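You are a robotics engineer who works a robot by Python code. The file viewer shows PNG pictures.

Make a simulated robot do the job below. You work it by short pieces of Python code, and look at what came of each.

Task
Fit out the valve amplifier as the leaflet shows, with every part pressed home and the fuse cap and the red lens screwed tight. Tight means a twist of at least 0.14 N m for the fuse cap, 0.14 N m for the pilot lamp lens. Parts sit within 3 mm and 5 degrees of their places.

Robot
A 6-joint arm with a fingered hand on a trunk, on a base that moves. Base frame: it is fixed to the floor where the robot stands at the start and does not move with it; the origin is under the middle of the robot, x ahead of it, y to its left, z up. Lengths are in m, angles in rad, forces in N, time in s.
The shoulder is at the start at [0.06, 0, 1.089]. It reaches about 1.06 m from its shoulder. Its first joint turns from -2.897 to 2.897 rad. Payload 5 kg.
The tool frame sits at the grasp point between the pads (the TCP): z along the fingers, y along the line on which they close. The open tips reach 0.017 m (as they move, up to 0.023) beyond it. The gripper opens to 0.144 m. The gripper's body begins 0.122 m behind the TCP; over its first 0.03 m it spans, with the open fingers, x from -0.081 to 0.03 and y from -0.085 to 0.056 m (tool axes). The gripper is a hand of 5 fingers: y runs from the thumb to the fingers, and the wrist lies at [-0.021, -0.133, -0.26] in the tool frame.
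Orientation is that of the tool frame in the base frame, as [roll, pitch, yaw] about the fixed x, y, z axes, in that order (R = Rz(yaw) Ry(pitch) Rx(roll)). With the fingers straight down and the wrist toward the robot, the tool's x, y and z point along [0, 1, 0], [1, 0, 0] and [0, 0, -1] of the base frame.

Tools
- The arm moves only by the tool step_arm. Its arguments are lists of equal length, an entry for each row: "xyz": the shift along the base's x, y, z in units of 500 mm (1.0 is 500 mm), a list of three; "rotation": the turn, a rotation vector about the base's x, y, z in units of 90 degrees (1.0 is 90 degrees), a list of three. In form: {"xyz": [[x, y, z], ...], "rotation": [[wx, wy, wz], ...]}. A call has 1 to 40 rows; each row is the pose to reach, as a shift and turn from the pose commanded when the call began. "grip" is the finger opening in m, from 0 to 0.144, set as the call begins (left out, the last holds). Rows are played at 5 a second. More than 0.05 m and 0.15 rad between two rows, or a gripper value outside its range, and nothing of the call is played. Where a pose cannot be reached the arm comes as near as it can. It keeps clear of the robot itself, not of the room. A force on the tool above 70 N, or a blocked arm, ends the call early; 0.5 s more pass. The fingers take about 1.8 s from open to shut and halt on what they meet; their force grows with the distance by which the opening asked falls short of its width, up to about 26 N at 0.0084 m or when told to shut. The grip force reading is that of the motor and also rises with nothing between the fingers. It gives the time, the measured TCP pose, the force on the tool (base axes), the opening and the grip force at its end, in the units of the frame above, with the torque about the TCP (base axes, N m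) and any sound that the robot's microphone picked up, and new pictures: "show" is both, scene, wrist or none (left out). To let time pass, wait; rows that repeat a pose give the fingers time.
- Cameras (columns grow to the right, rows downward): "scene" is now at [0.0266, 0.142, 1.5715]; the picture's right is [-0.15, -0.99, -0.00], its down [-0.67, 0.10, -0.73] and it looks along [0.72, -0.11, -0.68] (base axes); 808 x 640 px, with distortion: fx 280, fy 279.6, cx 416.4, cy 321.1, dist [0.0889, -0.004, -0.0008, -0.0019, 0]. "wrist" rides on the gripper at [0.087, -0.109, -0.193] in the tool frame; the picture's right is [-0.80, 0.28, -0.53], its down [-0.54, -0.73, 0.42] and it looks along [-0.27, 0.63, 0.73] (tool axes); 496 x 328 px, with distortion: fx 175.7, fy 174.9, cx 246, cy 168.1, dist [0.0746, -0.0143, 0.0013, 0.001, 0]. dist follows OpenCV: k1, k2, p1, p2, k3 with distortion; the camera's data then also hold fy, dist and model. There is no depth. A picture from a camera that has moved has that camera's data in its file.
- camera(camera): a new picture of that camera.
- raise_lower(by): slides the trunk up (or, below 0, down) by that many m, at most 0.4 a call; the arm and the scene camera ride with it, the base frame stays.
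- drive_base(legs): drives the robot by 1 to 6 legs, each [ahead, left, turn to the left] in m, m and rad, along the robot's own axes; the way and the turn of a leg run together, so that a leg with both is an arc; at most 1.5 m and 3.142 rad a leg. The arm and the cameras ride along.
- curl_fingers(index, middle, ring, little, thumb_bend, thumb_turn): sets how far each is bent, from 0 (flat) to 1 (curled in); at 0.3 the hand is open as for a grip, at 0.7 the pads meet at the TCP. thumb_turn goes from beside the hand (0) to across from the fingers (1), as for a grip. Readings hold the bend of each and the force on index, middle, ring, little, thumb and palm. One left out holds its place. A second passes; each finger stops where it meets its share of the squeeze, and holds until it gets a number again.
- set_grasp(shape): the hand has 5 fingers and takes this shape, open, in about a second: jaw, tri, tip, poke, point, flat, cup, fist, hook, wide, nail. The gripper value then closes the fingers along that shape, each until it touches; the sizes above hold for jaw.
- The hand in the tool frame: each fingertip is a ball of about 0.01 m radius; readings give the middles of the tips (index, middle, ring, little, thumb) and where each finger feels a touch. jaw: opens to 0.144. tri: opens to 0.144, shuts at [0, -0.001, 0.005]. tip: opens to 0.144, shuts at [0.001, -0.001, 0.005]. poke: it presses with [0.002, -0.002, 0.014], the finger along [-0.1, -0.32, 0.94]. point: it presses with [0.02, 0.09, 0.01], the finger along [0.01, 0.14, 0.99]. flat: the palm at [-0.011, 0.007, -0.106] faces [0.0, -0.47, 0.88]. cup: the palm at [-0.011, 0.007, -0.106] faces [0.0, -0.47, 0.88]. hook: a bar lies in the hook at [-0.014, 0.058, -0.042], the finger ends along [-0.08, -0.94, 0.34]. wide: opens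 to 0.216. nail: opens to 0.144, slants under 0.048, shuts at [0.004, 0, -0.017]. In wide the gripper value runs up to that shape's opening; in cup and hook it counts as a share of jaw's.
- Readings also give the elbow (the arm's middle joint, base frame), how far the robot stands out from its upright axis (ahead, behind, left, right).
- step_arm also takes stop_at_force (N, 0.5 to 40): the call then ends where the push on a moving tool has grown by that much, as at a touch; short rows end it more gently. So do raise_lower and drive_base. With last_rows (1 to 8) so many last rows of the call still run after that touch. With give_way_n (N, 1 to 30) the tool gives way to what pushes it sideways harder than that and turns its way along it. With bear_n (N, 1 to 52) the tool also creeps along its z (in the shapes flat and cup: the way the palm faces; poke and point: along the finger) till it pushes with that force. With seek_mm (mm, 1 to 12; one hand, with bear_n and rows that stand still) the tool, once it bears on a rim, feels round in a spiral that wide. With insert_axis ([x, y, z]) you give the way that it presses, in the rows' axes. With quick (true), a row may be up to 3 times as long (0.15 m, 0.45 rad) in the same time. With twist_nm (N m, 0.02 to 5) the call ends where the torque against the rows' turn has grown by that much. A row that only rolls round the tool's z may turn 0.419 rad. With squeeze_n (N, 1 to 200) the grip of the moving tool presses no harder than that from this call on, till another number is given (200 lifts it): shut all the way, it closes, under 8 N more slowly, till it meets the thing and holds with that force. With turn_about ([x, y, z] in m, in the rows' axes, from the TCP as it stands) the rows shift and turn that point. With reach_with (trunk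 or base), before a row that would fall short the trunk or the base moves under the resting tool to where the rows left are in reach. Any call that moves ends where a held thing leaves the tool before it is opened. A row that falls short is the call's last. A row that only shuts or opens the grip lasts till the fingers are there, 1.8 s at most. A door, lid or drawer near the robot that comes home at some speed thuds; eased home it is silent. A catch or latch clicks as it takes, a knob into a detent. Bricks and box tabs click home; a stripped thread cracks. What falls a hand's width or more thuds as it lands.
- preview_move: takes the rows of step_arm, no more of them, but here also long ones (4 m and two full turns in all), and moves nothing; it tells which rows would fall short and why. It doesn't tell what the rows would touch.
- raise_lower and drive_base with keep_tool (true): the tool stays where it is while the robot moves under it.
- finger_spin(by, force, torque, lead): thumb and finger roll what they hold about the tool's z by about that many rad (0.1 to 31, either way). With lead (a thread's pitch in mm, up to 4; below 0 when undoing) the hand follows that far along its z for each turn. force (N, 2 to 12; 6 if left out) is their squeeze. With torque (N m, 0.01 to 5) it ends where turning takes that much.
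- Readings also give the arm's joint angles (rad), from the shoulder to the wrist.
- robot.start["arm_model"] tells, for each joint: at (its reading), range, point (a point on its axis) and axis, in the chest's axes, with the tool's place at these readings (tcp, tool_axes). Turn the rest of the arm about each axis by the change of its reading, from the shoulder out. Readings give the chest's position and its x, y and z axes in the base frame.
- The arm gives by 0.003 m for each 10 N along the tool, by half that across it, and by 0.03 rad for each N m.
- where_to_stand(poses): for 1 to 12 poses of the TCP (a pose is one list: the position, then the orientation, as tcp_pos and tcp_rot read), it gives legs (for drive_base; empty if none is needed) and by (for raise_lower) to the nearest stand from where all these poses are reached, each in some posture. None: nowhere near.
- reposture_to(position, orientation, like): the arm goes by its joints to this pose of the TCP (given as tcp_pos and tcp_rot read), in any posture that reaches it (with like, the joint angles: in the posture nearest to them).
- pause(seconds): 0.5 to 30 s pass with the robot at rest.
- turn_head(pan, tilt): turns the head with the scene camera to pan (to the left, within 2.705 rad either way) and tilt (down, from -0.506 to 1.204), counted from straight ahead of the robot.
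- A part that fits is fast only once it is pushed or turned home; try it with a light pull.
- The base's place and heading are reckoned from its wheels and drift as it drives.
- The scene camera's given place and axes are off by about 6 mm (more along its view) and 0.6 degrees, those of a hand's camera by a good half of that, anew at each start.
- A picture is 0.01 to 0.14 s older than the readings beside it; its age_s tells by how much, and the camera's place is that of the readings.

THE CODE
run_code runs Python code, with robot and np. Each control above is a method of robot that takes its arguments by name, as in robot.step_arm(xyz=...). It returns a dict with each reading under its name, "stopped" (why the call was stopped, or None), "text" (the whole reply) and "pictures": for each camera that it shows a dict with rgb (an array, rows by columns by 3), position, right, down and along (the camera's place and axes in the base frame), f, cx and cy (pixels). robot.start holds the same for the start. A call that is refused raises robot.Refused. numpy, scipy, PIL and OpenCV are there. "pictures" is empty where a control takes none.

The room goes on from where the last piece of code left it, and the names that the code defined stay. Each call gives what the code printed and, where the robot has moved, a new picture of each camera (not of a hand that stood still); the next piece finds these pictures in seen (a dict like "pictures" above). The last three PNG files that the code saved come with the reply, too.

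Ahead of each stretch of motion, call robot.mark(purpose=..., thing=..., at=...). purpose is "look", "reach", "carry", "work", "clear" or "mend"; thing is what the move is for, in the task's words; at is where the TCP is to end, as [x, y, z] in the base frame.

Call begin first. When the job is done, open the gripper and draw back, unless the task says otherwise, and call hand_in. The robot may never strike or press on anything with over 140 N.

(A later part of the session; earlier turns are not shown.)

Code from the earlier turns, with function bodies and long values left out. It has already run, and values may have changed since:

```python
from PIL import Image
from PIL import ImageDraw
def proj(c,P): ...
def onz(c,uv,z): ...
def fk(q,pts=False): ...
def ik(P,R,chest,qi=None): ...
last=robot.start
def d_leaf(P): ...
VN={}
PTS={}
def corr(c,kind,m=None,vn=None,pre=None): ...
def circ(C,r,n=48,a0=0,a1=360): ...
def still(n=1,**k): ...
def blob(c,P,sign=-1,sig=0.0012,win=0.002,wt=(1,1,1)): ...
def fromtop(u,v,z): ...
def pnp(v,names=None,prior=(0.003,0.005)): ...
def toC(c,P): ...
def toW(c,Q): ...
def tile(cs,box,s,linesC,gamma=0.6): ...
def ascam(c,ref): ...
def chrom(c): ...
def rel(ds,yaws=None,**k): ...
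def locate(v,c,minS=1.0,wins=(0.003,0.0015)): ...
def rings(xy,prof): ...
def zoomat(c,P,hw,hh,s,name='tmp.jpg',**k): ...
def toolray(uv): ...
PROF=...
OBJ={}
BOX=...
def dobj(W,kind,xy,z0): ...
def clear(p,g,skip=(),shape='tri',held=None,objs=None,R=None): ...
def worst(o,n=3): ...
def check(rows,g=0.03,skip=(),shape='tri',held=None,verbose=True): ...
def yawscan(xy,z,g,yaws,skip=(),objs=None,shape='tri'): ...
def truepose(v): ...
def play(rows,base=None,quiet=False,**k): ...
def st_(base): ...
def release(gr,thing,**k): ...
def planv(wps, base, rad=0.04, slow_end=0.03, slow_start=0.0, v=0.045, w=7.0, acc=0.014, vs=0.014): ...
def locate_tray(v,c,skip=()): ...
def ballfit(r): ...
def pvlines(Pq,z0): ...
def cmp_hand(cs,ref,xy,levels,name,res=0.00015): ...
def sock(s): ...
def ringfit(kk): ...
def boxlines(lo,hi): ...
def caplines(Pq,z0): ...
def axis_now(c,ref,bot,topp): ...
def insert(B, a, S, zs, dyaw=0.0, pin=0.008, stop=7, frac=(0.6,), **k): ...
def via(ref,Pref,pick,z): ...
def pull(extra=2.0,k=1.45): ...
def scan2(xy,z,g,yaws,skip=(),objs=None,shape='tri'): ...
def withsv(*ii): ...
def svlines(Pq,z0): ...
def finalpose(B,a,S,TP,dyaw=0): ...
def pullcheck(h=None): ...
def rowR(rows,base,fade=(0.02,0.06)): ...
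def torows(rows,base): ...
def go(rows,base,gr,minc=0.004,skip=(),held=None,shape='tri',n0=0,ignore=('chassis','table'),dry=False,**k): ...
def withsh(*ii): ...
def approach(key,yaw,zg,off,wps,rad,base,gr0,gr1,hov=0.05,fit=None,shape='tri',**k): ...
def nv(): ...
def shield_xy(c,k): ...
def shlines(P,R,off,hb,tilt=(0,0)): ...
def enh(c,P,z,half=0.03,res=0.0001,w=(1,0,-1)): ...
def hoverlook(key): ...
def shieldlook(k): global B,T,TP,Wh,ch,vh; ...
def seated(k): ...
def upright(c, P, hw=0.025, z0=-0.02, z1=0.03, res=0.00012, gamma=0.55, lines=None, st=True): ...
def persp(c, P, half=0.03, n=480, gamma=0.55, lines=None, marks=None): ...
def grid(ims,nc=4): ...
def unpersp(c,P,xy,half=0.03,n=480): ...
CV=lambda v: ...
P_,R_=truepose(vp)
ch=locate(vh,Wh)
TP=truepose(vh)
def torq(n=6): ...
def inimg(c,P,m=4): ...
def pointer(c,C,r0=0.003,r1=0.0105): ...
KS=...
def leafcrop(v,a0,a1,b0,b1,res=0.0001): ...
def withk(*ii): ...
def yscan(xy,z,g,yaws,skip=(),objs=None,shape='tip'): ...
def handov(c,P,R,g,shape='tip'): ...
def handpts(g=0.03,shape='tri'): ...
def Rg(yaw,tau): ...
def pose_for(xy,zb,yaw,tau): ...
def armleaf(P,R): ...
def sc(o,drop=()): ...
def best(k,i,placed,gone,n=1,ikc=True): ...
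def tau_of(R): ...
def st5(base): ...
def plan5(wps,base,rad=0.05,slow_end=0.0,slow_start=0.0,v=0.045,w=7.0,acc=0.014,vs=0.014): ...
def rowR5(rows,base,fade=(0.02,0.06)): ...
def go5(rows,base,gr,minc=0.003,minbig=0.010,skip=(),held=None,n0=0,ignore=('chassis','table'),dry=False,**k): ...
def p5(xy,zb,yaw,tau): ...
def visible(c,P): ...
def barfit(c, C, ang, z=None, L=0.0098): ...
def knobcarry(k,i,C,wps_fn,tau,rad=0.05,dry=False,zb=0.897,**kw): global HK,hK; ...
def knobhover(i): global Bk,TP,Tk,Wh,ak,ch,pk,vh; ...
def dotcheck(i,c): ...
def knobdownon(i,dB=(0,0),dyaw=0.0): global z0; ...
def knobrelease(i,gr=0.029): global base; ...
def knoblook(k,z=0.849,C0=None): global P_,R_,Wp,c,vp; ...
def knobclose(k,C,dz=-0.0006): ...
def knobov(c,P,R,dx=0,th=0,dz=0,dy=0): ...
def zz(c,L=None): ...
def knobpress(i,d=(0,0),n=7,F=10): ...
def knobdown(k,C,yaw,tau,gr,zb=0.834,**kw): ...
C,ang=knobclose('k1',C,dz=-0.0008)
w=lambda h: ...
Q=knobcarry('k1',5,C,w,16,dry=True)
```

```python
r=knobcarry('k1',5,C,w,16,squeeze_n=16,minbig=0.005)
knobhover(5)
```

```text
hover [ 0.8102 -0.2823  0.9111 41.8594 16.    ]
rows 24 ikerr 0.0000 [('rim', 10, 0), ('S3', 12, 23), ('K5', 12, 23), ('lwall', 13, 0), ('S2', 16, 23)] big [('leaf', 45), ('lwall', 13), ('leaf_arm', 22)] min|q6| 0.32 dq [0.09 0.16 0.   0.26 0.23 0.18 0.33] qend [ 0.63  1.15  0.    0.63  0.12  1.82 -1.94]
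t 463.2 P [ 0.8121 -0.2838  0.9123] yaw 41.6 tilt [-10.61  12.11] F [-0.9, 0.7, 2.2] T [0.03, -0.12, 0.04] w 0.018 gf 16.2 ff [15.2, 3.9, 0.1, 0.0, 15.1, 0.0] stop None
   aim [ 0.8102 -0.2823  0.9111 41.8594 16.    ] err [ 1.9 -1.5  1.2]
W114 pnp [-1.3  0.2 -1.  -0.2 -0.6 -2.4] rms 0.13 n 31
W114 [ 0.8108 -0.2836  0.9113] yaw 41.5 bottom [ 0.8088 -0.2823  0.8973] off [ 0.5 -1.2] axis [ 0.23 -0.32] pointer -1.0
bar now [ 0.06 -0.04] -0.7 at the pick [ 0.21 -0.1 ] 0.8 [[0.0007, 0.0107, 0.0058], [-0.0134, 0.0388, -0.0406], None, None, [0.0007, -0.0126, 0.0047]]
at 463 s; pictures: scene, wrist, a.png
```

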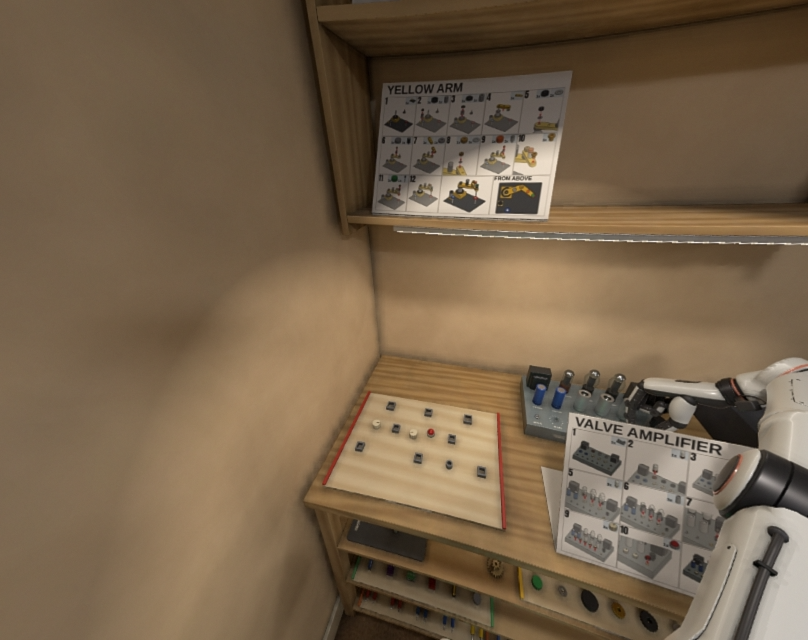

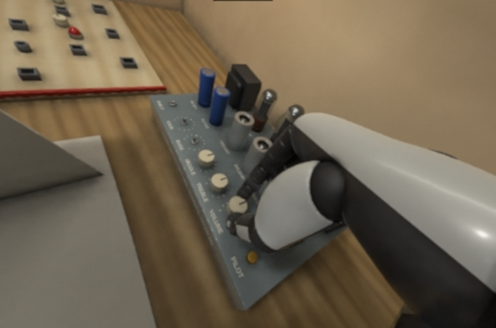

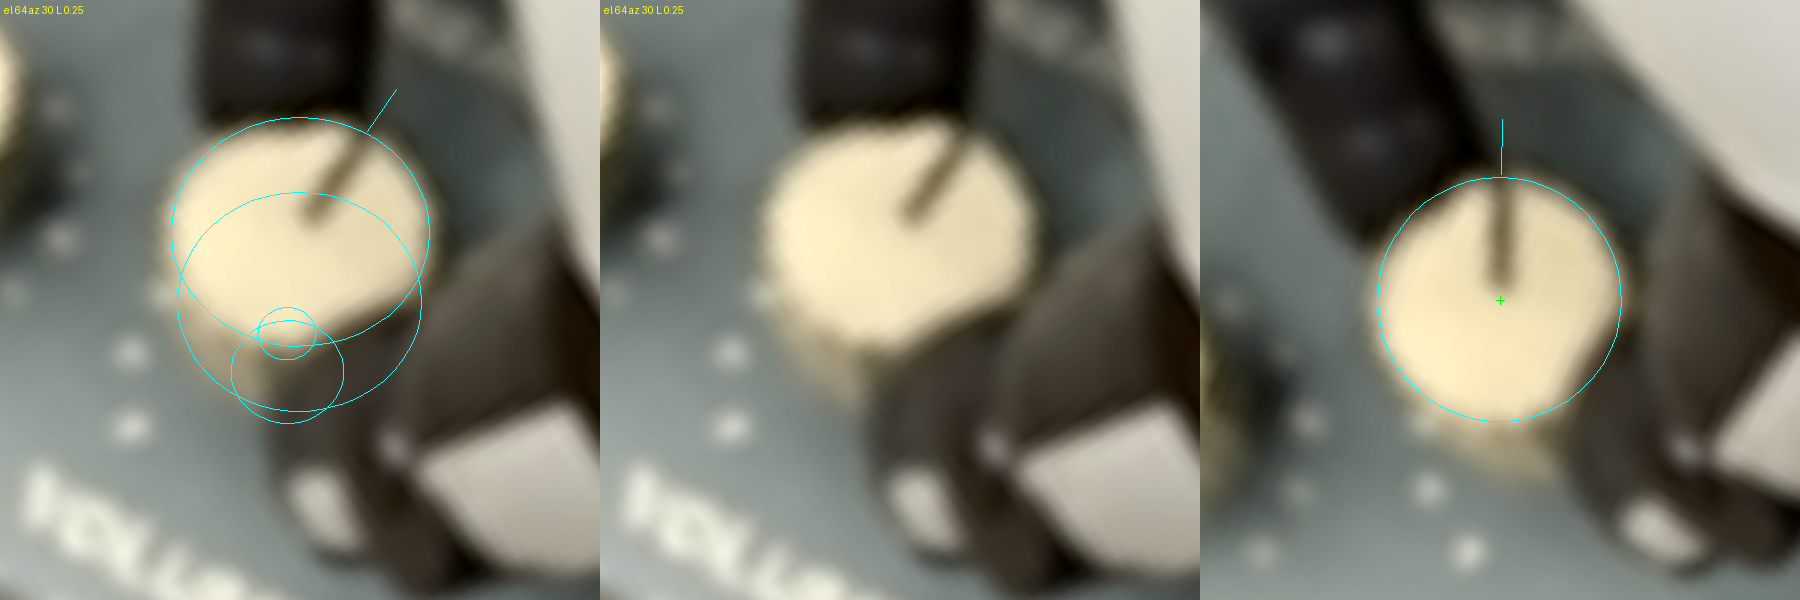

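```python
P,R=TP
tp=np.array(last['touch'][1]);print('touch world',P+R@tp)
for k in ['S1','S2','S3','fh','lh','pv2','pv1']: print(k,OBJ[k])
print(last['fingertips'],last['text'][:1500])
```

```text
touch world [ 0.8559 -0.2761  0.9466]
S1 ('sh', array([ 0.8797, -0.1636]), 0.8766)
S2 ('sh', array([ 0.879 , -0.2216]), 0.8766)
S3 ('sh', array([ 0.8784, -0.2797]), 0.8766)
fh ('fh', array([ 0.858 , -0.3462]), 0.8766)
lh ('lh', array([ 0.803, -0.345]), 0.8766)
pv2 ('pv', array([ 0.9493, -0.1982]), 0.8875)
pv1 ('pv', array([ 0.9487, -0.2645]), 0.8875)
[[0.0015, 0.0183, 0.0056], [-0.0115, -0.0026, -0.0831], [-0.0356, -0.0072, -0.092], [-0.0516, -0.0079, -0.0995], [0.0003, -0.0223, 0.0032]] time_s: 463.2
tcp_pos: [0.8119, -0.2841, 0.9101]
tcp_rot: [3.14, -0.288, 2.295]
force: [-0.9, 0.7, 2.2]
wrist_torque: [0.03, -0.12, 0.04]
width: 0.018
gripper_force: 16.2
shape: tip
bend: [0.65, 1.0, 1.0, 1.0, 0.64, 1.0]
finger forces: [15.2, 3.9, 0.1, 0.0, 15.1, 0.0]
fingertips: [[0.0015, 0.0183, 0.0056], [-0.0115, -0.0026, -0.0831], [-0.0356, -0.0072, -0.092], [-0.0516, -0.0079, -0.0995], [0.0003, -0.0223, 0.0032]]
touch: [[0.0007, 0.0107, 0.0058], [-0.0134, 0.0388, -0.0406], -, -, [0.0007, -0.0126, 0.0047]]
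joint angles: [0.632, 1.141, 0.0, 0.634, 0.12, 1.82, -1.932]
elbow: [0.4408, -0.1993, 1.2012]
joints allow a turn about the tool's z of: [2.618, 0.0]
trunk travel left (down, up): [-0.498, 0.092]
robot x, y, heading: [0.1117, 0.0017, -0.004]
stands out: [0.806, 0.319, 0.319, 0.509]
chest position: [0.112, -0.0018, 1.0884]
chest axes: [[1.0, -0.0018, -0.0015], [0.0018, 1.0, 0.0008], [0.0015, -0.0008, 1.0]]
head pan, tilt: [0.25, 0.552]
at 463 s; pictures: none, as the robot has not moved
```

```python
H=handpts(0.022,'tip')
print(np.round(H[:45],4))
for k,v in OBJ.items(): print(k,v)
print({k:PROF[k] for k in PROF}); print(BOX)
S=seen['scene']
im=Image.fromarray(S['rgb']).crop((580,350,740,470)).resize((1280,960),Image.BICUBIC);im.save('a.png')
cc=ch
Ls=[circ(np.r_[OBJ[s][1],0.9406],0.0168) for s in ('S1','S2','S3')]
Image.fromarray(persp(cc,[0.87,-0.24,0.93],half=0.08,n=900,gamma=0.6,lines=Ls,marks=[P+R@tp])).save('b.png')
```

```text
[[ 0.001   0.0205  0.0055  0.0088]
 [ 0.001   0.0262 -0.0007  0.0095]
 [ 0.001   0.0314 -0.0063  0.0103]
 [ 0.001   0.0366 -0.012   0.011 ]
 [ 0.0036  0.0408 -0.0223  0.012 ]
 [ 0.0062  0.0451 -0.0327  0.0125]
 [ 0.0088  0.0493 -0.043   0.013 ]
 [ 0.0105  0.0462 -0.0613  0.014 ]
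 [ 0.0123  0.0431 -0.0797  0.015 ]
 [ 0.014   0.04   -0.098   0.016 ]
 [-0.015  -0.008  -0.0693  0.01  ]
 [-0.015  -0.0073 -0.0629  0.0105]
 [-0.015  -0.0067 -0.0579  0.011 ]
 [-0.015  -0.006  -0.0528  0.0115]
 [-0.015   0.002  -0.0527  0.012 ]
 [-0.015   0.01   -0.0526  0.0125]
 [-0.015   0.018  -0.0524  0.013 ]
 [-0.0157  0.0247 -0.069   0.014 ]
 [-0.0163  0.0313 -0.083   0.015 ]
 [-0.017   0.038  -0.097   0.016 ]
 [-0.036  -0.008  -0.085   0.01  ]
 [-0.036  -0.0073 -0.0787  0.0105]
 [-0.036  -0.0067 -0.0723  0.011 ]
 [-0.036  -0.006  -0.066   0.0115]
 [-0.036   0.002  -0.0633  0.012 ]
 [-0.036   0.01   -0.0607  0.0125]
 [-0.036   0.018  -0.058   0.013 ]
 [-0.0367  0.0247 -0.072   0.014 ]
 [-0.0373  0.0313 -0.086   0.015 ]
 [-0.038   0.038  -0.1     0.016 ]
 [-0.057  -0.008  -0.093   0.01  ]
 [-0.057  -0.0073 -0.0867  0.0105]
 [-0.057  -0.0067 -0.0803  0.011 ]
 [-0.057  -0.006  -0.074   0.0115]
 [-0.057   0.002  -0.0713  0.012 ]
 [-0.057   0.01   -0.0687  0.0125]
 [-0.057   0.018  -0.066   0.013 ]
 [-0.0577  0.0247 -0.08    0.014 ]
 [-0.0583  0.0313 -0.094   0.015 ]
 [-0.059   0.038  -0.108   0.016 ]
 [ 0.     -0.022   0.0037  0.0105]
 [ 0.     -0.0278 -0.0047  0.0115]
 [ 0.     -0.0325 -0.0133  0.0125]
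 [ 0.     -0.0373 -0.022   0.0135]
 [ 0.     -0.0411 -0.034   0.014 ]]
k2 ('k', array([0.6853, 0.4486]), 0.834)
k4 ('k', array([0.6793, 0.3256]), 0.834)
lens ('lens', array([0.697 , 0.2748]), 0.834)
rect ('rect', array([ 0.95  , -0.1318]), 0.8875)
pv2 ('pv', array([ 0.9493, -0.1982]), 0.8875)
pv1 ('pv', array([ 0.9487, -0.2645]), 0.8875)
cap1 ('cap', array([ 0.8708, -0.0417]), 0.8878)
cap2 ('cap', array([ 0.8702, -0.0974]), 0.8878)
S3 ('sh', array([ 0.8784, -0.2797]), 0.8766)
S2 ('sh', array([ 0.879 , -0.2216]), 0.8766)
S1 ('sh', array([ 0.8797, -0.1636]), 0.8766)
fh ('fh', array([ 0.858 , -0.3462]), 0.8766)
stand ('stand', array([0.612 , 0.2058]), 0.834)
K1 ('shaft', array([ 0.8106, -0.0888]), 0.8766)
K2 ('shaft', array([ 0.81  , -0.1369]), 0.8766)
K3 ('k', array([ 0.8095, -0.1849]), 0.88)
K4 ('k', array([ 0.8089, -0.233 ]), 0.88)
K5 ('shaft', array([ 0.8083, -0.2811]), 0.8766)
lh ('lh', array([ 0.803, -0.345]), 0.8766)
st_pv1 ('st_pv1', array([0.767 , 0.4274]), 0.834)
st_cap1 ('st_cap1', array([0.6868, 0.3832]), 0.834)
st_sv1 ('st_sv1', array([0.6039, 0.4676]), 0.834)
st_rect ('st_rect', array([0.7706, 0.2987]), 0.834)
st_cap2 ('st_cap2', array([0.6921, 0.208 ]), 0.834)
st_sv2 ('st_sv2', array([0.6092, 0.2928]), 0.834)
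{'pv': [(0, 0.015), (0.022, 0.0155), (0.04, 0.0185), (0.055, 0.021), (0.063, 0.0195), (0.072, 0.015), (0.086, 0.0145), (0.094, 0.01), (0.099, 0.003)], 'rect': [(0, 0.015), (0.068, 0.015), (0.077, 0.011), (0.082, 0.003)], 'cap': [(0, 0.014), (0.058, 0.014)], 'sv': [(0, 0.0115), (0.006, 0.0115), (0.007, 0.0105), (0.042, 0.0105), (0.049, 0.007), (0.052, 0.002)], 'sh': [(0, 0.0168), (0.064, 0.0168)], 'k': [(0, 0.0125), (0.015, 0.0125)], 'fcap': [(0, 0.0127), (0.0257, 0.0127)], 'fuse': [(0, 0.009), (0.0105, 0.009), (0.011, 0.0047), (0.035, 0.0047)], 'lens': [(0, 0.012), (0.01, 0.011), (0.018, 0.003)], 'fh': [(0, 0.0087), (0.0135, 0.0087), (0.014, 0.0128), (0.04, 0.0128)], 'fu': [(0, 0.0047), (0.035, 0.0047)], 'stand': [(0, 0.009), (0.0105, 0.009)], 'shaft': [(0, 0.006), (0.003, 0.006), (0.0031, 0.003), (0.0126, 0.003)], 'lh': [(0, 0.007), (0.009, 0.007)], 'st_pv1': [(0, 0.026), (0.011, 0.026)], 'st_cap1': [(0, 0.02), (0.011, 0.02)], 'st_sv1': [(0, 0.018), (0.011, 0.018)], 'st_rect': [(0, 0.02), (0.011, 0.02)], 'st_cap2': [(0, 0.02), (0.011, 0.02)], 'st_sv2': [(0, 0.018), (0.011, 0.018)]}
{'T1': ((0.931, -0.08, 0.87), (0.969, -0.016, 0.948)), 'T1b': ((0.921, -0.074, 0.87), (0.98, -0.022, 0.939)), 'T2': ((0.928, -0.373, 0.87), (0.966, -0.309, 0.948)), 'T2b': ((0.918, -0.367, 0.87), (0.977, -0.315, 0.939)), 'chassis': ((0.772, -0.387, 0.83), (0.985, -0.005, 0.877)), 'table': ((0.44, -0.5, 0.8), (1.03, 0.56, 0.834)), 'rim': ((0.48, 0.519, 0.83), (0.82, 0.53, 0.842))}
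at 463 s; pictures: a.png, b.png
```

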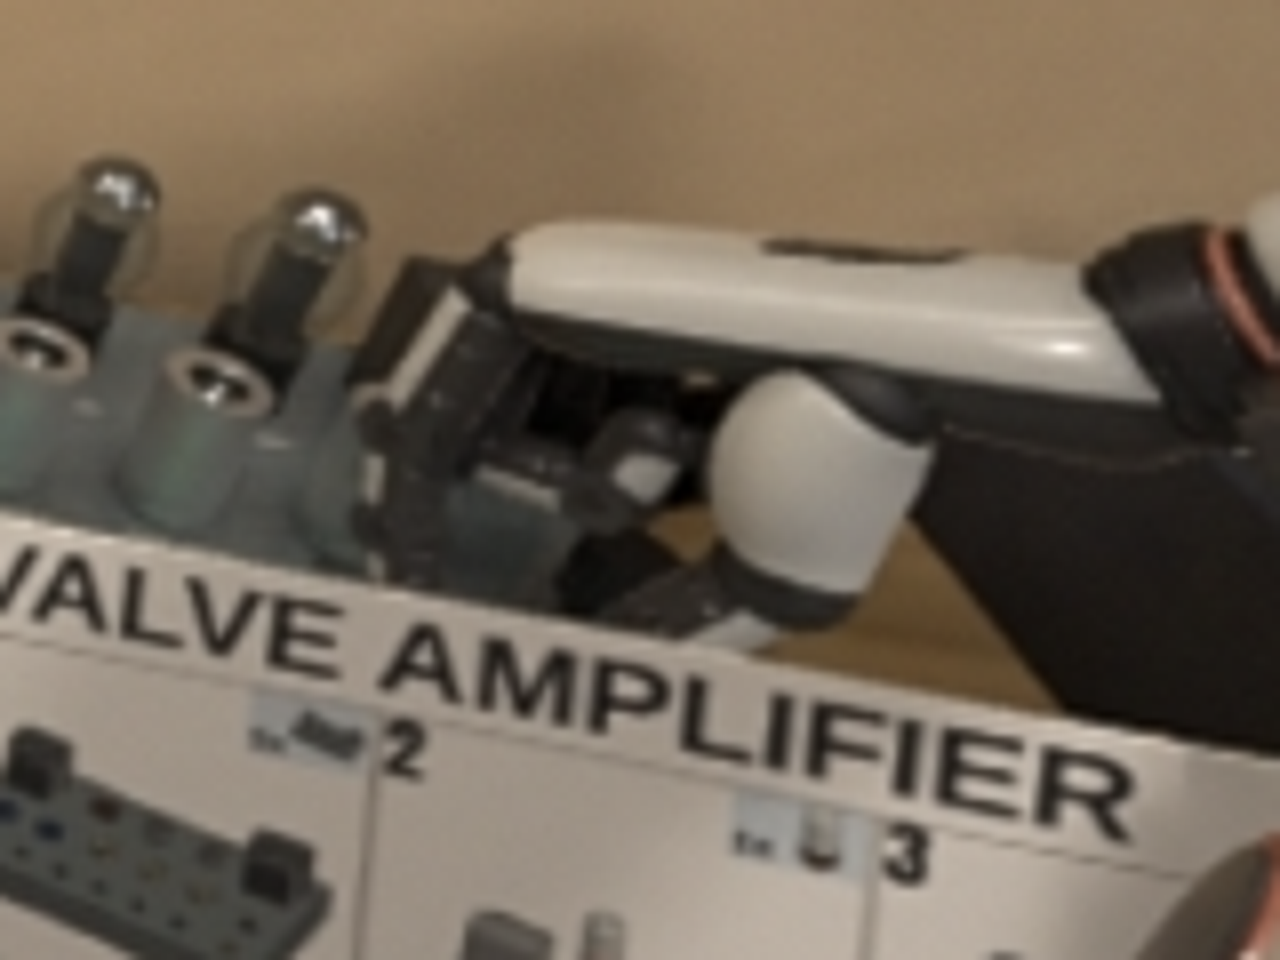

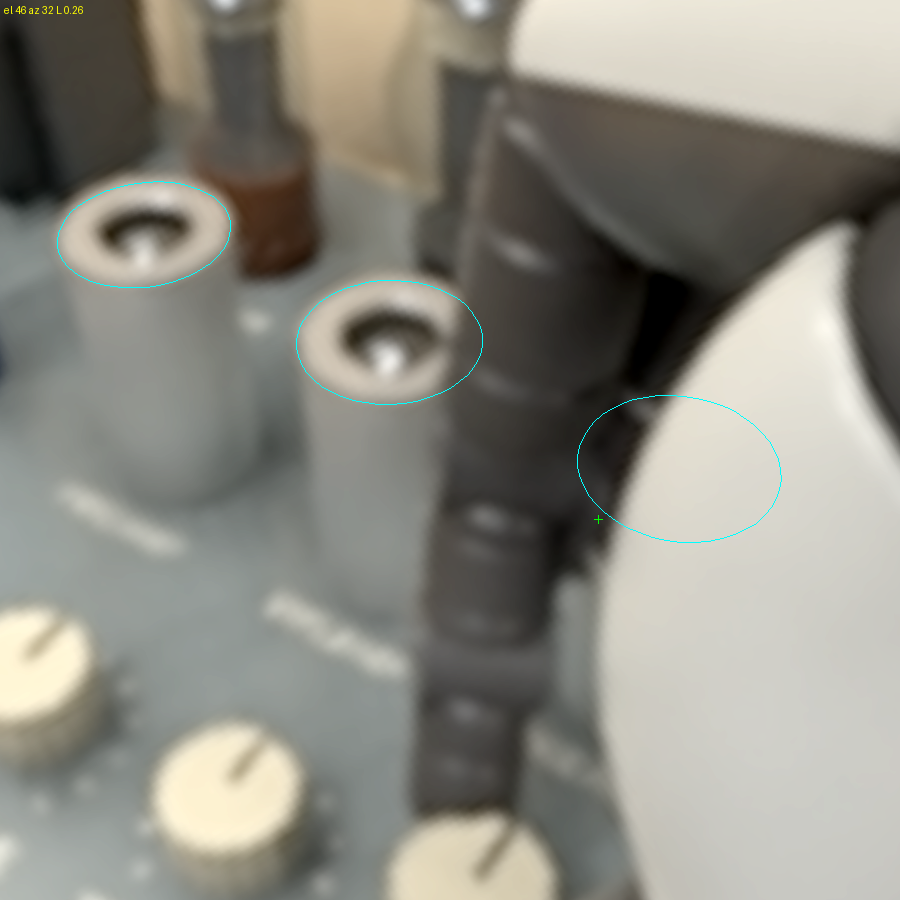

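```python
_hp1=handpts
def handpts(g=0.03,shape='tri'):
    H=_hp1(g,shape)
    if shape=='tip':
        ex=[]
        for mcp,pip,dip,r_ in (((-0.015,0.038,-0.097),(-0.0134,0.0395,-0.0406),(-0.012,0.003,-0.050),0.0098),((-0.038,0.036,-0.1),(-0.037,0.036,-0.047),(-0.036,0.0,-0.058),0.0098),((-0.059,0.03,-0.108),(-0.057,0.029,-0.064),(-0.054,-0.002,-0.072),0.0095)):
            mcp,pip,dip=map(np.array,(mcp,pip,dip))
            ex+=[np.r_[mcp+(pip-mcp)*t,r_+0.002*(1-t)] for t in np.linspace(0.2,1,6)]+[np.r_[pip+(dip-pip)*t,r_] for t in (0.25,0.5,0.75,1)]
        H=np.r_[H,ex]
    return H
o=clear(np.r_[TP[0],0],0.022,('K5',),'tip',None,R=TP[1]);print('now',sorted([(round(v*1000,1),k) for k,v in o.items()])[:4])
chest=np.array(last['chest position'])
def scan(xy,zb,yaws,taus,skip,gr=0.029,q0=None):
    for tau in taus:
        for yaw in yaws:
            p,R=pose_for(xy,zb,yaw,tau);o=clear(np.r_[p,0],gr,skip,'tip',None,R=R)
            q,e=ik(p,R,chest,np.array(q0));PP=fk(q,True)[2]+chest
            o['leaf_arm']=(d_leaf(np.array([PP[5]+(PP[3]-PP[5])*t for t in np.linspace(0,1,12)]))-0.06).min()
            print('  yaw',yaw,'tau',tau,[(k,round(v*1000)) for k,v in sorted(o.items(),key=lambda t:t[1]) if k not in('chassis','table')][:4],'e %.4f'%e,np.round(q,2))
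q0=last['joint angles']
print('K1 pos');scan(KS[1],0.880,[80,90,97,103],[-12,-4,4],('K1',),q0=[0.3,0.9,0,1.0,0.1,1.6,-2.6])
print('K5 neg');scan(KS[5],0.880,[-45,-56,-70,-90,-110,-125],[0],('K5',),q0=[0.2,0.5,0,1.5,0.1,1.2,0])
print('K2 neg');scan(KS[2],0.880,[-45,-56,-70,-110,-125],[0],('K2',),q0=[0.2,0.5,0,1.5,0.1,1.2,0])
print('K1 neg');scan(KS[1],0.880,[-45,-56,-70,-90,-110,-125],[0],('K1',),q0=[0.2,0.5,0,1.5,0.1,1.2,0])
```

```text
now [(np.float64(-4.0), 'S3'), (np.float64(17.2), 'S2'), (np.float64(19.5), 'K4'), (np.float64(20.2), 'chassis')]
K1 pos
  yaw 80 tau -12 [('K2', 8), ('cap1', 9), ('leaf', 10), ('cap2', 15)] e 0.0044 [ 0.05  1.94  0.    0.03  0.17  2.03 -2.95]
  yaw 90 tau -12 [('K2', 6), ('cap1', 12), ('cap2', 17), ('leaf', 24)] e 0.0304 [ 0.02  1.93  0.    0.03  0.09  2.07 -3.  ]
  yaw 97 tau -12 [('K2', 7), ('cap1', 16), ('cap2', 18), ('K3', 35)] e 0.0543 [-0.01  1.91  0.    0.03  0.02  2.08 -3.  ]
  yaw 103 tau -12 [('K2', 8), ('cap1', 18), ('cap2', 19), ('K3', 35)] e 0.0749 [-0.04  1.91  0.    0.03 -0.04  2.08 -3.  ]
  yaw 80 tau -4 [('cap1', 3), ('cap2', 6), ('K2', 7), ('leaf', 27)] e 0.0306 [ 0.04  1.94  0.    0.03  0.11  2.07 -2.87]
  yaw 90 tau -4 [('cap1', 5), ('K2', 6), ('cap2', 8), ('K3', 35)] e 0.0470 [ 0.03  1.93  0.    0.03  0.05  2.14 -3.  ]
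  yaw 97 tau -4 [('K2', 7), ('cap1', 8), ('cap2', 9), ('K3', 36)] e 0.0623 [-0.01  1.92  0.    0.03 -0.02  2.14 -3.  ]
  yaw 103 tau -4 [('cap1', 7), ('K2', 8), ('cap2', 11), ('S1', 36)] e 0.0783 [-0.04  1.91  0.    0.03 -0.08  2.15 -3.  ]
  yaw 80 tau 4 [('cap2', -3), ('cap1', -1), ('K2', 7), ('K3', 36)] e 0.0570 [ 0.04  1.94  0.    0.03  0.07  2.12 -2.79]
  yaw 90 tau 4 [('cap1', -3), ('cap2', -2), ('K2', 6), ('K3', 35)] e 0.0726 [ 0.02  1.94  0.    0.03 -0.01  2.18 -2.93]
  yaw 97 tau 4 [('cap1', -1), ('cap2', 0), ('K2', 7), ('S1', 33)] e 0.0829 [ 0.    1.93  0.    0.03 -0.07  2.21 -3.  ]
  yaw 103 tau 4 [('cap1', -2), ('cap2', 3), ('K2', 9), ('S1', 29)] e 0.0934 [-0.03  1.92  0.    0.03 -0.13  2.21 -3.  ]
K5 neg
  yaw -45 tau 0 [('K4', 12), ('S3', 13), ('fh', 14), ('leaf', 20)] e 0.0000 [ 0.06  1.81  0.    0.24  2.3   0.31 -2.4 ]
  yaw -56 tau 0 [('K4', 6), ('fh', 12), ('S3', 23), ('lh', 29)] e 0.0000 [ 0.02  1.83  0.    0.2   2.23  0.15 -2.08]
  yaw -70 tau 0 [('K4', 0), ('fh', 13), ('lh', 22), ('S3', 34)] e 0.0000 [-0.03  1.88  0.    0.13  2.27 -0.07 -1.78]
  yaw -90 tau 0 [('K4', -5), ('lh', 17), ('fh', 24), ('K3', 36)] e 0.0125 [-0.07  1.94  0.    0.03  2.38 -0.35 -1.41]
  yaw -110 tau 0 [('K4', -2), ('lh', 19), ('S2', 26), ('S3', 37)] e 0.0451 [-0.08  1.94  0.    0.03  2.49 -0.51 -1.08]
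  yaw -125 tau 0 [('K4', 4), ('S2', 17), ('lh', 24), ('S3', 26)] e 0.0704 [-0.08  1.94  0.    0.03  2.59 -0.61 -0.86]
K2 neg
  yaw -45 tau 0 [('S1', -2), ('K3', 13), ('K1', 22), ('leaf', 24)] e 0.0000 [-0.19  1.73  0.    0.36  2.14  0.18 -1.97]
  yaw -56 tau 0 [('S1', 6), ('K3', 6), ('K1', 17), ('S2', 28)] e 0.0000 [-0.23  1.77  0.    0.31  2.19  0.01 -1.75]
  yaw -70 tau 0 [('K3', -1), ('K1', 11), ('S1', 19), ('S2', 29)] e 0.0000 [-0.27  1.83  0.    0.21  2.31 -0.22 -1.51]
  yaw -110 tau 0 [('K3', -1), ('K1', 10), ('cap2', 16), ('K4', 36)] e 0.0351 [-0.3   1.94  0.    0.03  2.64 -0.68 -0.88]
  yaw -125 tau 0 [('cap2', 5), ('K3', 6), ('K1', 16), ('cap1', 35)] e 0.0596 [-0.29  1.94  0.    0.03  2.75 -0.76 -0.67]
K1 neg
  yaw -45 tau 0 [('cap2', 1), ('S1', 22), ('K2', 23), ('leaf', 29)] e 0.0000 [-0.29  1.73  0.    0.37  2.14  0.12 -1.87]
  yaw -56 tau 0 [('cap2', 10), ('K2', 18), ('S1', 20), ('K3', 45)] e 0.0000 [-0.32  1.77  0.    0.31  2.21 -0.06 -1.66]
  yaw -70 tau 0 [('K2', 11), ('cap2', 21), ('S1', 23), ('K3', 39)] e 0.0000 [-0.36  1.83  0.    0.2  -1.37  1.84  1.14]
  yaw -90 tau 0 [('K2', 6), ('cap1', 32), ('K3', 34), ('S1', 36)] e 0.0032 [-0.38  1.94  0.    0.03 -1.37  2.14  1.24]
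  yaw -110 tau 0 [('K2', 10), ('cap1', 16), ('K3', 36), ('cap2', 37)] e 0.0367 [-0.37  1.94  0.    0.03  2.68 -0.72 -0.82]
  yaw -125 tau 0 [('cap1', 5), ('K2', 17), ('cap2', 28), ('K3', 43)] e 0.0607 [-0.36  1.93  0.    0.03  2.8  -0.8  -0.61]
at 463 s; pictures: none, as the robot has not moved
```

```python
am=robot.start['arm_model']
q0=np.array(am['at'])
print(fk(np.array(last['joint angles']))[0]+chest,last['tcp_pos'])
def scan(xy,zb,yaws,taus,skip,gr=0.029,qi=None):
    for tau in taus:
        for yaw in yaws:
            p,R=pose_for(xy,zb,yaw,tau);o=clear(np.r_[p,0],gr,skip,'tip',None,R=R)
            q,e=ik(p,R,chest,np.array(qi));PP=fk(q,True)[2]+chest
            o['leaf_arm']=(d_leaf(np.array([PP[5]+(PP[3]-PP[5])*t for t in np.linspace(0,1,12)]))-0.06).min()
            print('  yaw',yaw,'tau',tau,[(k,round(v*1000)) for k,v in sorted(o.items(),key=lambda t:t[1]) if k not in('chassis','table')][:4],'e %.4f'%e,np.round(q,2))
print('K1 pos');scan(KS[1],0.880,[80,90,97,103],[-12,-8,-4],('K1',),qi=[0.3,0.9,0,1.0,0.1,1.6,-2.6])
print('k2 pick');scan(PTS['k2'],0.834,[10,18,25],[-12,-8,-4,0],('k2',),gr=0.033,qi=[-0.7,0.7,0,1.6,-0.9,0.3,1.4])
qn=[0.2,0.8,0,1.4,0.1,1.2,-0.2]
print('K5 neg');scan(KS[5],0.880,[-45,-50,-56,-125,-132],[0],('K5',),qi=qn)
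print('K2 neg');scan(KS[2],0.880,[-52,-56,-60,-125],[0,-8],('K2',),qi=qn)
print('K1 neg');scan(KS[1],0.880,[-56,-70,-110],[0],('K1',),qi=qn)
```

```text
[ 0.8127 -0.2845  0.9123] [0.8119, -0.2841, 0.9101]
K1 pos
  yaw 80 tau -12 [('K2', 8), ('cap1', 9), ('leaf', 10), ('cap2', 15)] e 0.0000 [ 0.35  0.68  0.    1.45  0.42  1.28 -2.58]
  yaw 90 tau -12 [('K2', 6), ('cap1', 12), ('cap2', 17), ('leaf', 24)] e 0.0000 [ 0.35  0.74  0.    1.34  0.31  1.45 -2.72]
  yaw 97 tau -12 [('K2', 7), ('cap1', 16), ('cap2', 18), ('K3', 35)] e 0.0000 [ 0.35  0.79  0.    1.26  0.22  1.57 -2.83]
  yaw 103 tau -12 [('K2', 8), ('cap1', 18), ('cap2', 19), ('K3', 35)] e 0.0000 [ 0.34  0.83  0.    1.19  0.15  1.67 -2.92]
  yaw 80 tau -8 [('cap1', 6), ('K2', 7), ('cap2', 10), ('leaf', 16)] e 0.0000 [ 0.35  0.73  0.    1.37  0.35  1.37 -2.52]
  yaw 90 tau -8 [('K2', 6), ('cap1', 8), ('cap2', 13), ('leaf', 32)] e 0.0000 [ 0.34  0.79  0.    1.26  0.23  1.53 -2.67]
  yaw 97 tau -8 [('K2', 7), ('cap1', 12), ('cap2', 14), ('K3', 35)] e 0.0000 [ 0.33  0.84  0.    1.17  0.15  1.65 -2.78]
  yaw 103 tau -8 [('K2', 8), ('cap1', 12), ('cap2', 15), ('K3', 36)] e 0.0000 [ 0.33  0.88  0.    1.1   0.07  1.76 -2.88]
  yaw 80 tau -4 [('cap1', 3), ('cap2', 6), ('K2', 7), ('leaf', 27)] e 0.0000 [ 0.34  0.78  0.    1.28  0.27  1.46 -2.47]
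  yaw 90 tau -4 [('cap1', 5), ('K2', 6), ('cap2', 8), ('K3', 35)] e 0.0000 [ 0.33  0.85  0.    1.16  0.16  1.63 -2.62]
  yaw 97 tau -4 [('K2', 7), ('cap1', 8), ('cap2', 9), ('K3', 36)] e 0.0000 [ 0.32  0.9   0.    1.07  0.07  1.75 -2.74]
  yaw 103 tau -4 [('cap1', 7), ('K2', 8), ('cap2', 11), ('S1', 36)] e 0.0000 [ 0.31  0.94  0.    0.99 -0.01  1.86 -2.84]
k2 pick
  yaw 10 tau -12 [('lwall', -18), ('st_pv1', 20), ('st_sv1', 23), ('st_cap1', 36)] e 0.0000 [-0.89  0.68  0.    1.58 -1.15  0.81  1.12]
  yaw 18 tau -12 [('lwall', 1), ('st_pv1', 24), ('st_sv1', 26), ('st_cap1', 32)] e 0.0000 [-0.86  0.65  0.    1.64 -1.15  0.68  1.07]
  yaw 25 tau -12 [('lwall', 19), ('st_pv1', 28), ('st_cap1', 29), ('st_sv1', 29)] e 0.0000 [-0.84  0.62  0.    1.68 -1.14  0.56  1.01]
  yaw 10 tau -8 [('lwall', -6), ('st_pv1', 19), ('st_sv1', 24), ('st_cap1', 36)] e 0.0000 [-0.86  0.65  0.    1.63 -1.12  0.72  1.17]
  yaw 18 tau -8 [('lwall', 13), ('st_pv1', 23), ('st_sv1', 27), ('st_cap1', 32)] e 0.0000 [-0.84  0.62  0.    1.68 -1.11  0.59  1.1 ]
  yaw 25 tau -8 [('st_pv1', 27), ('st_cap1', 29), ('lwall', 30), ('st_sv1', 31)] e 0.0000 [-0.81  0.6   0.    1.71 -1.07  0.47  1.02]
  yaw 10 tau -4 [('lwall', 7), ('st_pv1', 18), ('st_sv1', 25), ('st_cap1', 36)] e 0.0000 [-0.84  0.62  0.    1.67 -1.1   0.62  1.23]
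  yaw 18 tau -4 [('st_pv1', 22), ('lwall', 25), ('st_sv1', 28), ('st_cap1', 32)] e 0.0000 [-0.81  0.6   0.    1.71 -1.06  0.5   1.13]
  yaw 25 tau -4 [('st_pv1', 26), ('st_cap1', 29), ('st_sv1', 32), ('lwall', 42)] e 0.0000 [-0.78  0.59  0.    1.74 -0.99  0.39  1.  ]
  yaw 10 tau 0 [('st_pv1', 18), ('lwall', 20), ('st_sv1', 26), ('st_cap1', 36)] e 0.0000 [-0.81  0.6   0.    1.72 -1.08  0.53  1.29]
  yaw 18 tau 0 [('st_pv1', 22), ('st_sv1', 29), ('st_cap1', 32), ('lwall', 38)] e 0.0000 [-0.78  0.58  0.    1.74 -1.01  0.4   1.15]
  yaw 25 tau 0 [('st_pv1', 26), ('st_cap1', 29), ('st_sv1', 33), ('rim', 45)] e 0.0000 [-0.75  0.58  0.    1.76 -0.87  0.3   0.95]
K5 neg
  yaw -45 tau 0 [('K4', 12), ('S3', 13), ('fh', 14), ('leaf', 20)] e 0.0000 [ 0.36  0.54  0.    1.69 -0.8   0.46  0.87]
  yaw -50 tau 0 [('K4', 9), ('fh', 13), ('S3', 17), ('leaf', 25)] e 0.0000 [ 0.34  0.54  0.    1.67 -0.89  0.53  1.  ]
  yaw -56 tau 0 [('K4', 6), ('fh', 12), ('S3', 23), ('lh', 29)] e 0.0000 [ 0.32  0.56  0.    1.65 -0.96  0.62  1.11]
  yaw -125 tau 0 [('K4', 4), ('S2', 17), ('lh', 24), ('S3', 26)] e 0.0000 [ 0.22  0.97  0.    0.95 -1.17  1.83  1.5 ]
  yaw -132 tau 0 [('K4', 8), ('S2', 15), ('S3', 21), ('lh', 28)] e 0.0000 [ 0.23  1.04  0.    0.83 -1.21  1.98  1.49]
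K2 neg
  yaw -52 tau 0 [('S1', 3), ('K3', 9), ('K1', 19), ('S2', 28)] e 0.0000 [ 0.08  0.48  0.    1.78 -1.07  0.71  1.32]
  yaw -56 tau 0 [('S1', 6), ('K3', 6), ('K1', 17), ('S2', 28)] e 0.0000 [ 0.07  0.49  0.    1.75 -1.08  0.77  1.36]
  yaw -60 tau 0 [('K3', 4), ('S1', 10), ('K1', 15), ('S2', 27)] e 0.0000 [ 0.06  0.51  0.    1.73 -1.09  0.84  1.4 ]
  yaw -125 tau 0 [('cap2', 5), ('K3', 6), ('K1', 16), ('cap1', 35)] e 0.0000 [ 0.02  0.91  0.    1.06 -1.14  1.92  1.65]
  yaw -52 tau -8 [('S1', -3), ('K3', 10), ('K1', 18), ('S2', 29)] e 0.0000 [ 0.04  0.55  0.    1.67 -1.1   0.9   1.18]
  yaw -56 tau -8 [('S1', 0), ('K3', 8), ('K1', 16), ('S2', 28)] e 0.0000 [ 0.03  0.57  0.    1.64 -1.11  0.96  1.21]
  yaw -60 tau -8 [('S1', 3), ('K3', 5), ('K1', 14), ('S2', 27)] e 0.0000 [ 0.02  0.59  0.    1.6  -1.11  1.03  1.23]
  yaw -125 tau -8 [('cap2', -2), ('K3', 4), ('K1', 16), ('cap1', 36)] e 0.0000 [ 0.05  1.03  0.    0.83 -1.23  2.17  1.36]
K1 neg
  yaw -56 tau 0 [('cap2', 10), ('K2', 18), ('S1', 20), ('K3', 45)] e 0.0000 [-0.02  0.49  0.    1.75 -1.1   0.83  1.41]
  yaw -70 tau 0 [('K2', 11), ('cap2', 21), ('S1', 23), ('K3', 39)] e 0.0000 [-0.05  0.56  0.    1.65 -1.1   1.06  1.51]
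  yaw -110 tau 0 [('K2', 10), ('cap1', 16), ('K3', 36), ('cap2', 37)] e 0.0000 [-0.07  0.8   0.    1.24 -1.11  1.71  1.65]
at 463 s; pictures: none, as the robot has not moved
```

```python
print(onz(corr(seen['scene'],'s',None,VN['S4']),[467,419],0.845),onz(corr(seen['scene'],'s',None,VN['S4']),[481,471],0.845),onz(corr(seen['scene'],'s',None,VN['S4']),[502,470],0.842),onz(corr(seen['scene'],'s',None,VN['S4']),[452,439],0.845))
for k,xy in (('st_pv2',(0.773,0.170)),('st_sv3',(0.614,0.118))):
    PROF[k]=[(0,0.026 if 'pv' in k else 0.02),(0.011,0.026 if 'pv' in k else 0.02)];OBJ[k]=(k,np.array(xy),0.834)
print('set down');scan((0.70,0.122),0.834,[20,10,0,-10],[16],(),gr=0.04,qi=[-0.2,0.5,0,1.7,0.3,0.6,-0.8])
print('regrip');scan((0.70,0.122),0.834,[-30,-50,-72,-82,-92,-102],[0],(),gr=0.04,qi=[-0.3,0.5,0,1.7,-1.1,1.0,1.5])
```

```text
[0.7711 0.1702 0.845 ] [0.6123 0.1191 0.845 ] [0.6318 0.0646 0.842 ] [0.6873 0.2071 0.845 ]
set down
  yaw 20 tau 16 [('leaf', -24), ('leaf_arm', -19), ('st_pv2', 15), ('st_sv3', 24)] e 0.0000 [ 0.02  0.37  0.    2.15  1.31  0.51 -1.71]
  yaw 10 tau 16 [('leaf', 2), ('leaf_arm', 7), ('st_pv2', 20), ('st_sv3', 20)] e 0.0000 [-0.02  0.33  0.    2.22  1.59  0.37 -1.74]
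  yaw 0 tau 16 [('st_sv3', 18), ('st_pv2', 26), ('leaf', 29), ('leaf_arm', 34)] e 0.0000 [-0.07  0.29  0.    2.27  2.03  0.23 -1.93]
  yaw -10 tau 16 [('st_sv3', 18), ('st_pv2', 32), ('leaf', 52), ('st_cap2', 54)] e 0.0000 [-0.14  0.27  0.    2.31 -0.13 -0.16  0.63]
regrip
  yaw -30 tau 0 [('st_sv3', 28), ('st_cap2', 42), ('st_pv2', 42), ('stand', 62)] e 0.0000 [-0.4   0.34  0.    2.14 -1.33  0.64  1.76]
  yaw -50 tau 0 [('st_cap2', 30), ('st_sv3', 39), ('st_pv2', 54), ('stand', 61)] e 0.0000 [-0.46  0.42  0.    2.02 -1.2   0.93  1.82]
  yaw -72 tau 0 [('st_cap2', 21), ('st_pv2', 49), ('st_sv3', 52), ('stand', 67)] e 0.0000 [-0.48  0.53  0.    1.84 -1.09  1.23  1.88]
  yaw -82 tau 0 [('st_cap2', 19), ('st_pv2', 43), ('st_sv3', 57), ('stand', 73)] e 0.0000 [-0.48  0.58  0.    1.76 -1.05  1.36  1.91]
  yaw -92 tau 0 [('st_cap2', 19), ('st_pv2', 37), ('st_sv3', 53), ('stand', 79)] e 0.0000 [-0.47  0.63  0.    1.67 -1.02  1.49  1.95]
  yaw -102 tau 0 [('st_cap2', 21), ('st_pv2', 31), ('st_sv3', 48), ('stand', 86)] e 0.0000 [-0.45  0.68  0.    1.58 -0.99  1.61  1.99]
at 463 s; pictures: none, as the robot has not moved
```

```python
BOX['rim2']=((0.48,0.058,0.83),(0.82,0.070,0.842))
baseK=(hK[:3].copy(),Rg(hK[3],hK[4]))
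def tray_plan(xy,Y1,ymid,tau=16):
    R=Rg(Y1,tau);h=np.r_[np.r_[xy,0.834+0.015+0.008]-R@HK['top'],Y1,tau]
    w=[[hK[0],hK[1],0.975,hK[3],16],[0.815,-0.18,1.02,ymid+12,16],[0.80,0.0,1.02,ymid,16],[h[0],h[1],0.93,Y1,16],h]
    return plan5(w,baseK,rad=0.05,slow_start=0.008,slow_end=0.012),h
for xy,Y1,ym in (((0.70,0.122),-25,-15),((0.70,0.122),-18,-18),((0.73,0.115),0,10),((0.73,0.115),10,15),((0.73,0.115),-15,-10),((0.70,0.122),5,15)):
    rows,h=tray_plan(xy,Y1,ym);print(xy,Y1)
    Q=go5(rows,baseK,0.022,held=(0.0125,0.010),dry=True,n0=2)
    keepq=last['joint angles'];last['joint angles']=Q[-1].tolist()
    b2=(h[:3]-[0,0,0.008],Rg(Y1,16));r2=np.array([p5(xy,0.836,Y1-92*s,16*(1-s)) for s in np.linspace(0,1,15)[1:]])
    Q2=go5(r2,b2,0.04,dry=True);last['joint angles']=keepq
```

```text
(0.7, 0.122) -25
rows 20 ikerr 0.0000 [('leaf', 19, 14), ('S3', 27, 2), ('rim2', 30, 19), ('st_sv3', 31, 19), ('S2', 31, 2)] big [('leaf', 19)] min|q6| 0.23 dq [0.1  0.13 0.   0.18 0.51 0.16 0.61] qend [-0.25  0.24  0.    2.32 -2.03  0.27  2.61]
rows 14 ikerr 0.0000 [('rim2', 9, 9), ('st_cap2', 20, 9), ('st_pv2', 24, 13), ('st_sv3', 24, 0), ('stand', 60, 3)] big [] min|q6| 0.27 dq [0.06 0.04 0.   0.08 0.24 0.12 0.16] qend [-0.42  0.75  0.    1.46 -0.94  1.78  2.05]
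(0.7, 0.122) -18
rows 20 ikerr 0.0000 [('leaf', 18, 14), ('S3', 28, 2), ('st_sv3', 29, 19), ('S2', 32, 2), ('rim2', 33, 19)] big [('leaf', 18)] min|q6| 0.12 dq [0.1  0.12 0.   0.18 0.79 0.16 0.8 ] qend [-0.2   0.24  0.    2.32 -2.44  0.17  2.92]
rows 14 ikerr 0.0000 [('rim2', 9, 10), ('st_cap2', 20, 10), ('st_sv3', 21, 0), ('st_pv2', 27, 13), ('stand', 60, 4)] big [] min|q6| 0.17 dq [0.06 0.04 0.   0.08 0.43 0.12 0.35] qend [-0.43  0.71  0.    1.51 -0.96  1.7   2.02]
(0.73, 0.115) 0
rows 16 ikerr 0.0000 [('leaf', 9, 15), ('leaf_arm', 14, 15), ('st_pv2', 25, 15), ('S3', 31, 2), ('S2', 32, 2)] big [('leaf', 9), ('leaf_arm', 14)] min|q6| 0.22 dq [0.08 0.17 0.   0.24 0.37 0.2  0.34] qend [-0.05  0.34  0.    2.18  1.75  0.23 -1.66]
rows 14 ikerr 0.0271 [('rim2', 4, 13), ('st_pv2', 12, 13), ('leaf', 18, 0), ('st_cap2', 32, 10), ('leaf_arm', 35, 0)] big [('leaf', 18), ('leaf_arm', 35)] min|q6| 0.06 dq [0.09 0.04 0.   0.08 1.5  0.26 1.78] qend [-0.44  0.64  0.    1.68  2.86 -1.39 -0.34]
(0.73, 0.115) 10
rows 16 ikerr 0.0000 [('leaf', -18, 15), ('leaf_arm', -13, 15), ('st_pv2', 21, 15), ('rim2', 30, 15), ('S3', 30, 2)] big [('leaf', -18), ('leaf_arm', -13)] min|q6| 0.38 dq [0.08 0.17 0.   0.23 0.21 0.18 0.19] qend [-0.    0.37  0.    2.12  1.41  0.38 -1.57]
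rows 14 ikerr 0.0072 [('leaf', -8, 0), ('rim2', 5, 13), ('leaf_arm', 8, 0), ('st_pv2', 17, 13), ('st_cap2', 32, 11)] big [('leaf', -8), ('leaf_arm', 8)] min|q6| 0.06 dq [0.07 0.05 0.   0.08 1.52 0.23 1.77] qend [-0.44  0.63  0.    1.67  2.86 -1.38 -0.5 ]
(0.73, 0.115) -15
rows 19 ikerr 0.0035 [('leaf', 23, 14), ('S3', 27, 2), ('rim2', 29, 18), ('st_pv2', 30, 18), ('S2', 31, 2)] big [('leaf', 23), ('leaf_arm', 58)] min|q6| 0.05 dq [0.09 0.13 0.   0.19 1.64 0.16 1.66] qend [-0.15  0.3   0.    2.22 -2.56  0.1   3.  ]
rows 14 ikerr 0.0000 [('rim2', 4, 11), ('st_pv2', 5, 13), ('st_cap2', 32, 8), ('st_sv3', 45, 0), ('leaf', 59, 0)] big [('leaf', 59)] min|q6| 0.10 dq [0.05 0.05 0.   0.08 0.5  0.12 0.43] qend [-0.41  0.76  0.    1.43 -1.    1.71  1.95]
(0.7, 0.122) 5
rows 17 ikerr 0.0000 [('leaf', 18, 16), ('leaf_arm', 22, 16), ('S3', 29, 2), ('st_sv3', 30, 16), ('st_pv2', 31, 16)] big [('leaf', 18), ('leaf_arm', 22)] min|q6| 0.29 dq [0.07 0.16 0.   0.21 0.29 0.17 0.28] qend [-0.04  0.29  0.    2.25  1.7   0.29 -1.72]
rows 14 ikerr 0.0261 [('rim2', 9, 13), ('st_sv3', 19, 0), ('st_cap2', 20, 13), ('st_pv2', 25, 0), ('leaf', 26, 0)] big [('leaf', 26), ('leaf_arm', 43)] min|q6| 0.06 dq [0.14 0.04 0.   0.08 1.41 0.33 1.77] qend [-0.48  0.58  0.    1.76  2.86 -1.37 -0.38]
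at 463 s; pictures: none, as the robot has not moved
```

```python
def tray_plan(xy,Y1,zt=0.831,tau=16):
    R=Rg(Y1,tau);h=np.r_[np.r_[xy,zt+0.015+0.010]-R@HK['top'],Y1,tau]
    w=[[hK[0],hK[1],0.975,hK[3],16],[0.812,-0.15,1.0,hK[3]*0.7+Y1*0.3,16],[0.83,0.04,0.99,hK[3]*0.2+Y1*0.8,16],[h[0],h[1],0.92,Y1,16],h]
    return plan5(w,baseK,rad=0.05,slow_start=0.008,slow_end=0.012),h
for xy,Y1 in (((0.87,0.10),41.9),((0.87,0.10),25),((0.87,0.10),10),((0.86,0.08),20)):
    rows,h=tray_plan(xy,Y1);print(xy,Y1)
    Q=go5(rows,baseK,0.022,held=(0.0125,0.010),dry=True,n0=2)
    keepq=last['joint angles'];last['joint angles']=Q[-1].tolist()
    b2=(h[:3]-[0,0,0.010],Rg(Y1,16));r2=np.array([p5(xy,0.833,Y1-92*s,16*(1-s)) for s in np.linspace(0,1,15)[1:]])
    Q2=go5(r2,b2,0.04,dry=True);last['joint angles']=keepq
Sc=corr(seen['scene'],'s',None,VN['S4'])
print([np.round(onz(Sc,uv,0.834),3) for uv in ([370,394],[499,414],[507,528],[324,486])])
im=Image.fromarray(seen['scene']['rgb']).crop((420,340,580,460)).resize((1280,960),Image.BICUBIC);d=ImageDraw.Draw(im)
d.line([tuple((p-[420,340]+.5)*8) for p in proj(Sc,circ(np.array([0.87,0.10,0.831]),0.04))],fill=(0,255,255));im.save('a.png')
```

```text
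(0.87, 0.1) 41.9
rows 15 ikerr 0.0000 [('T1', 21, 14), ('rim2', 26, 14), ('cap1', 28, 14), ('T1b', 29, 14), ('S2', 31, 2)] big [('bwall', 59), ('leaf_arm', 37)] min|q6| 1.05 dq [0.07 0.12 0.   0.17 0.05 0.1  0.06] qend [ 0.09  0.88  0.    1.26  0.57  1.05 -1.52]
rows 14 ikerr 0.0000 [('rim2', 13, 2), ('T1', 16, 0), ('cap1', 17, 1), ('T1b', 24, 1), ('leaf_arm', 25, 2)] big [('leaf', 57), ('leaf_arm', 25)] min|q6| 0.19 dq [0.04 0.05 0.   0.11 0.6  0.16 0.68] qend [-0.31  0.76  0.    1.45 -1.1   1.    1.45]
(0.87, 0.1) 25
rows 15 ikerr 0.0000 [('cap1', 19, 14), ('T1', 21, 14), ('T1b', 24, 14), ('rim2', 24, 14), ('leaf_arm', 29, 14)] big [('leaf_arm', 29)] min|q6| 0.74 dq [0.07 0.14 0.   0.2  0.07 0.13 0.1 ] qend [ 0.06  0.76  0.    1.47  0.75  0.74 -1.31]
rows 14 ikerr 0.0000 [('rim2', 13, 0), ('cap1', 13, 0), ('T1', 18, 1), ('leaf_arm', 20, 0), ('T1b', 21, 2)] big [('leaf', 52), ('leaf_arm', 20)] min|q6| 0.16 dq [0.04 0.05 0.   0.1  0.65 0.15 0.75] qend [-0.33  0.86  0.    1.27 -1.1   1.29  1.52]
(0.87, 0.1) 10
rows 15 ikerr 0.0000 [('T1', 14, 14), ('cap1', 17, 14), ('T1b', 17, 14), ('leaf_arm', 21, 14), ('rim2', 25, 14)] big [('leaf', 54), ('leaf_arm', 21)] min|q6| 0.47 dq [0.08 0.15 0.   0.22 0.09 0.16 0.14] qend [ 0.02  0.67  0.    1.62  0.88  0.47 -1.08]
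rows 14 ikerr 0.0000 [('cap1', 13, 0), ('T1', 15, 0), ('rim2', 16, 0), ('T1b', 17, 0), ('leaf_arm', 18, 0)] big [('leaf', 47), ('leaf_arm', 18)] min|q6| 0.14 dq [0.04 0.07 0.   0.12 0.79 0.15 0.87] qend [-0.34  0.97  0.    1.07 -1.12  1.57  1.55]
(0.86, 0.08) 20
rows 15 ikerr 0.0000 [('T1', 3, 14), ('T1b', 6, 14), ('cap1', 7, 14), ('rim2', 12, 14), ('leaf_arm', 21, 14)] big [('leaf_arm', 21)] min|q6| 0.67 dq [0.07 0.14 0.   0.2  0.08 0.13 0.1 ] qend [ 0.09  0.7   0.    1.56  0.82  0.67 -1.29]
rows 14 ikerr 0.0000 [('cap1', -1, 0), ('rim2', 0, 0), ('T1', 4, 0), ('T1b', 4, 0), ('leaf_arm', 8, 1)] big [('leaf', 32), ('leaf_arm', 8)] min|q6| 0.15 dq [0.04 0.05 0.   0.1  0.87 0.15 0.98] qend [-0.31  0.84  0.    1.29 -1.1   1.33  1.56]
[array([0.805, 0.52 , 0.834]), array([0.828, 0.07 , 0.834]), array([0.503, 0.056, 0.834]), array([0.483, 0.512, 0.834])]
at 463 s; pictures: a.png
```

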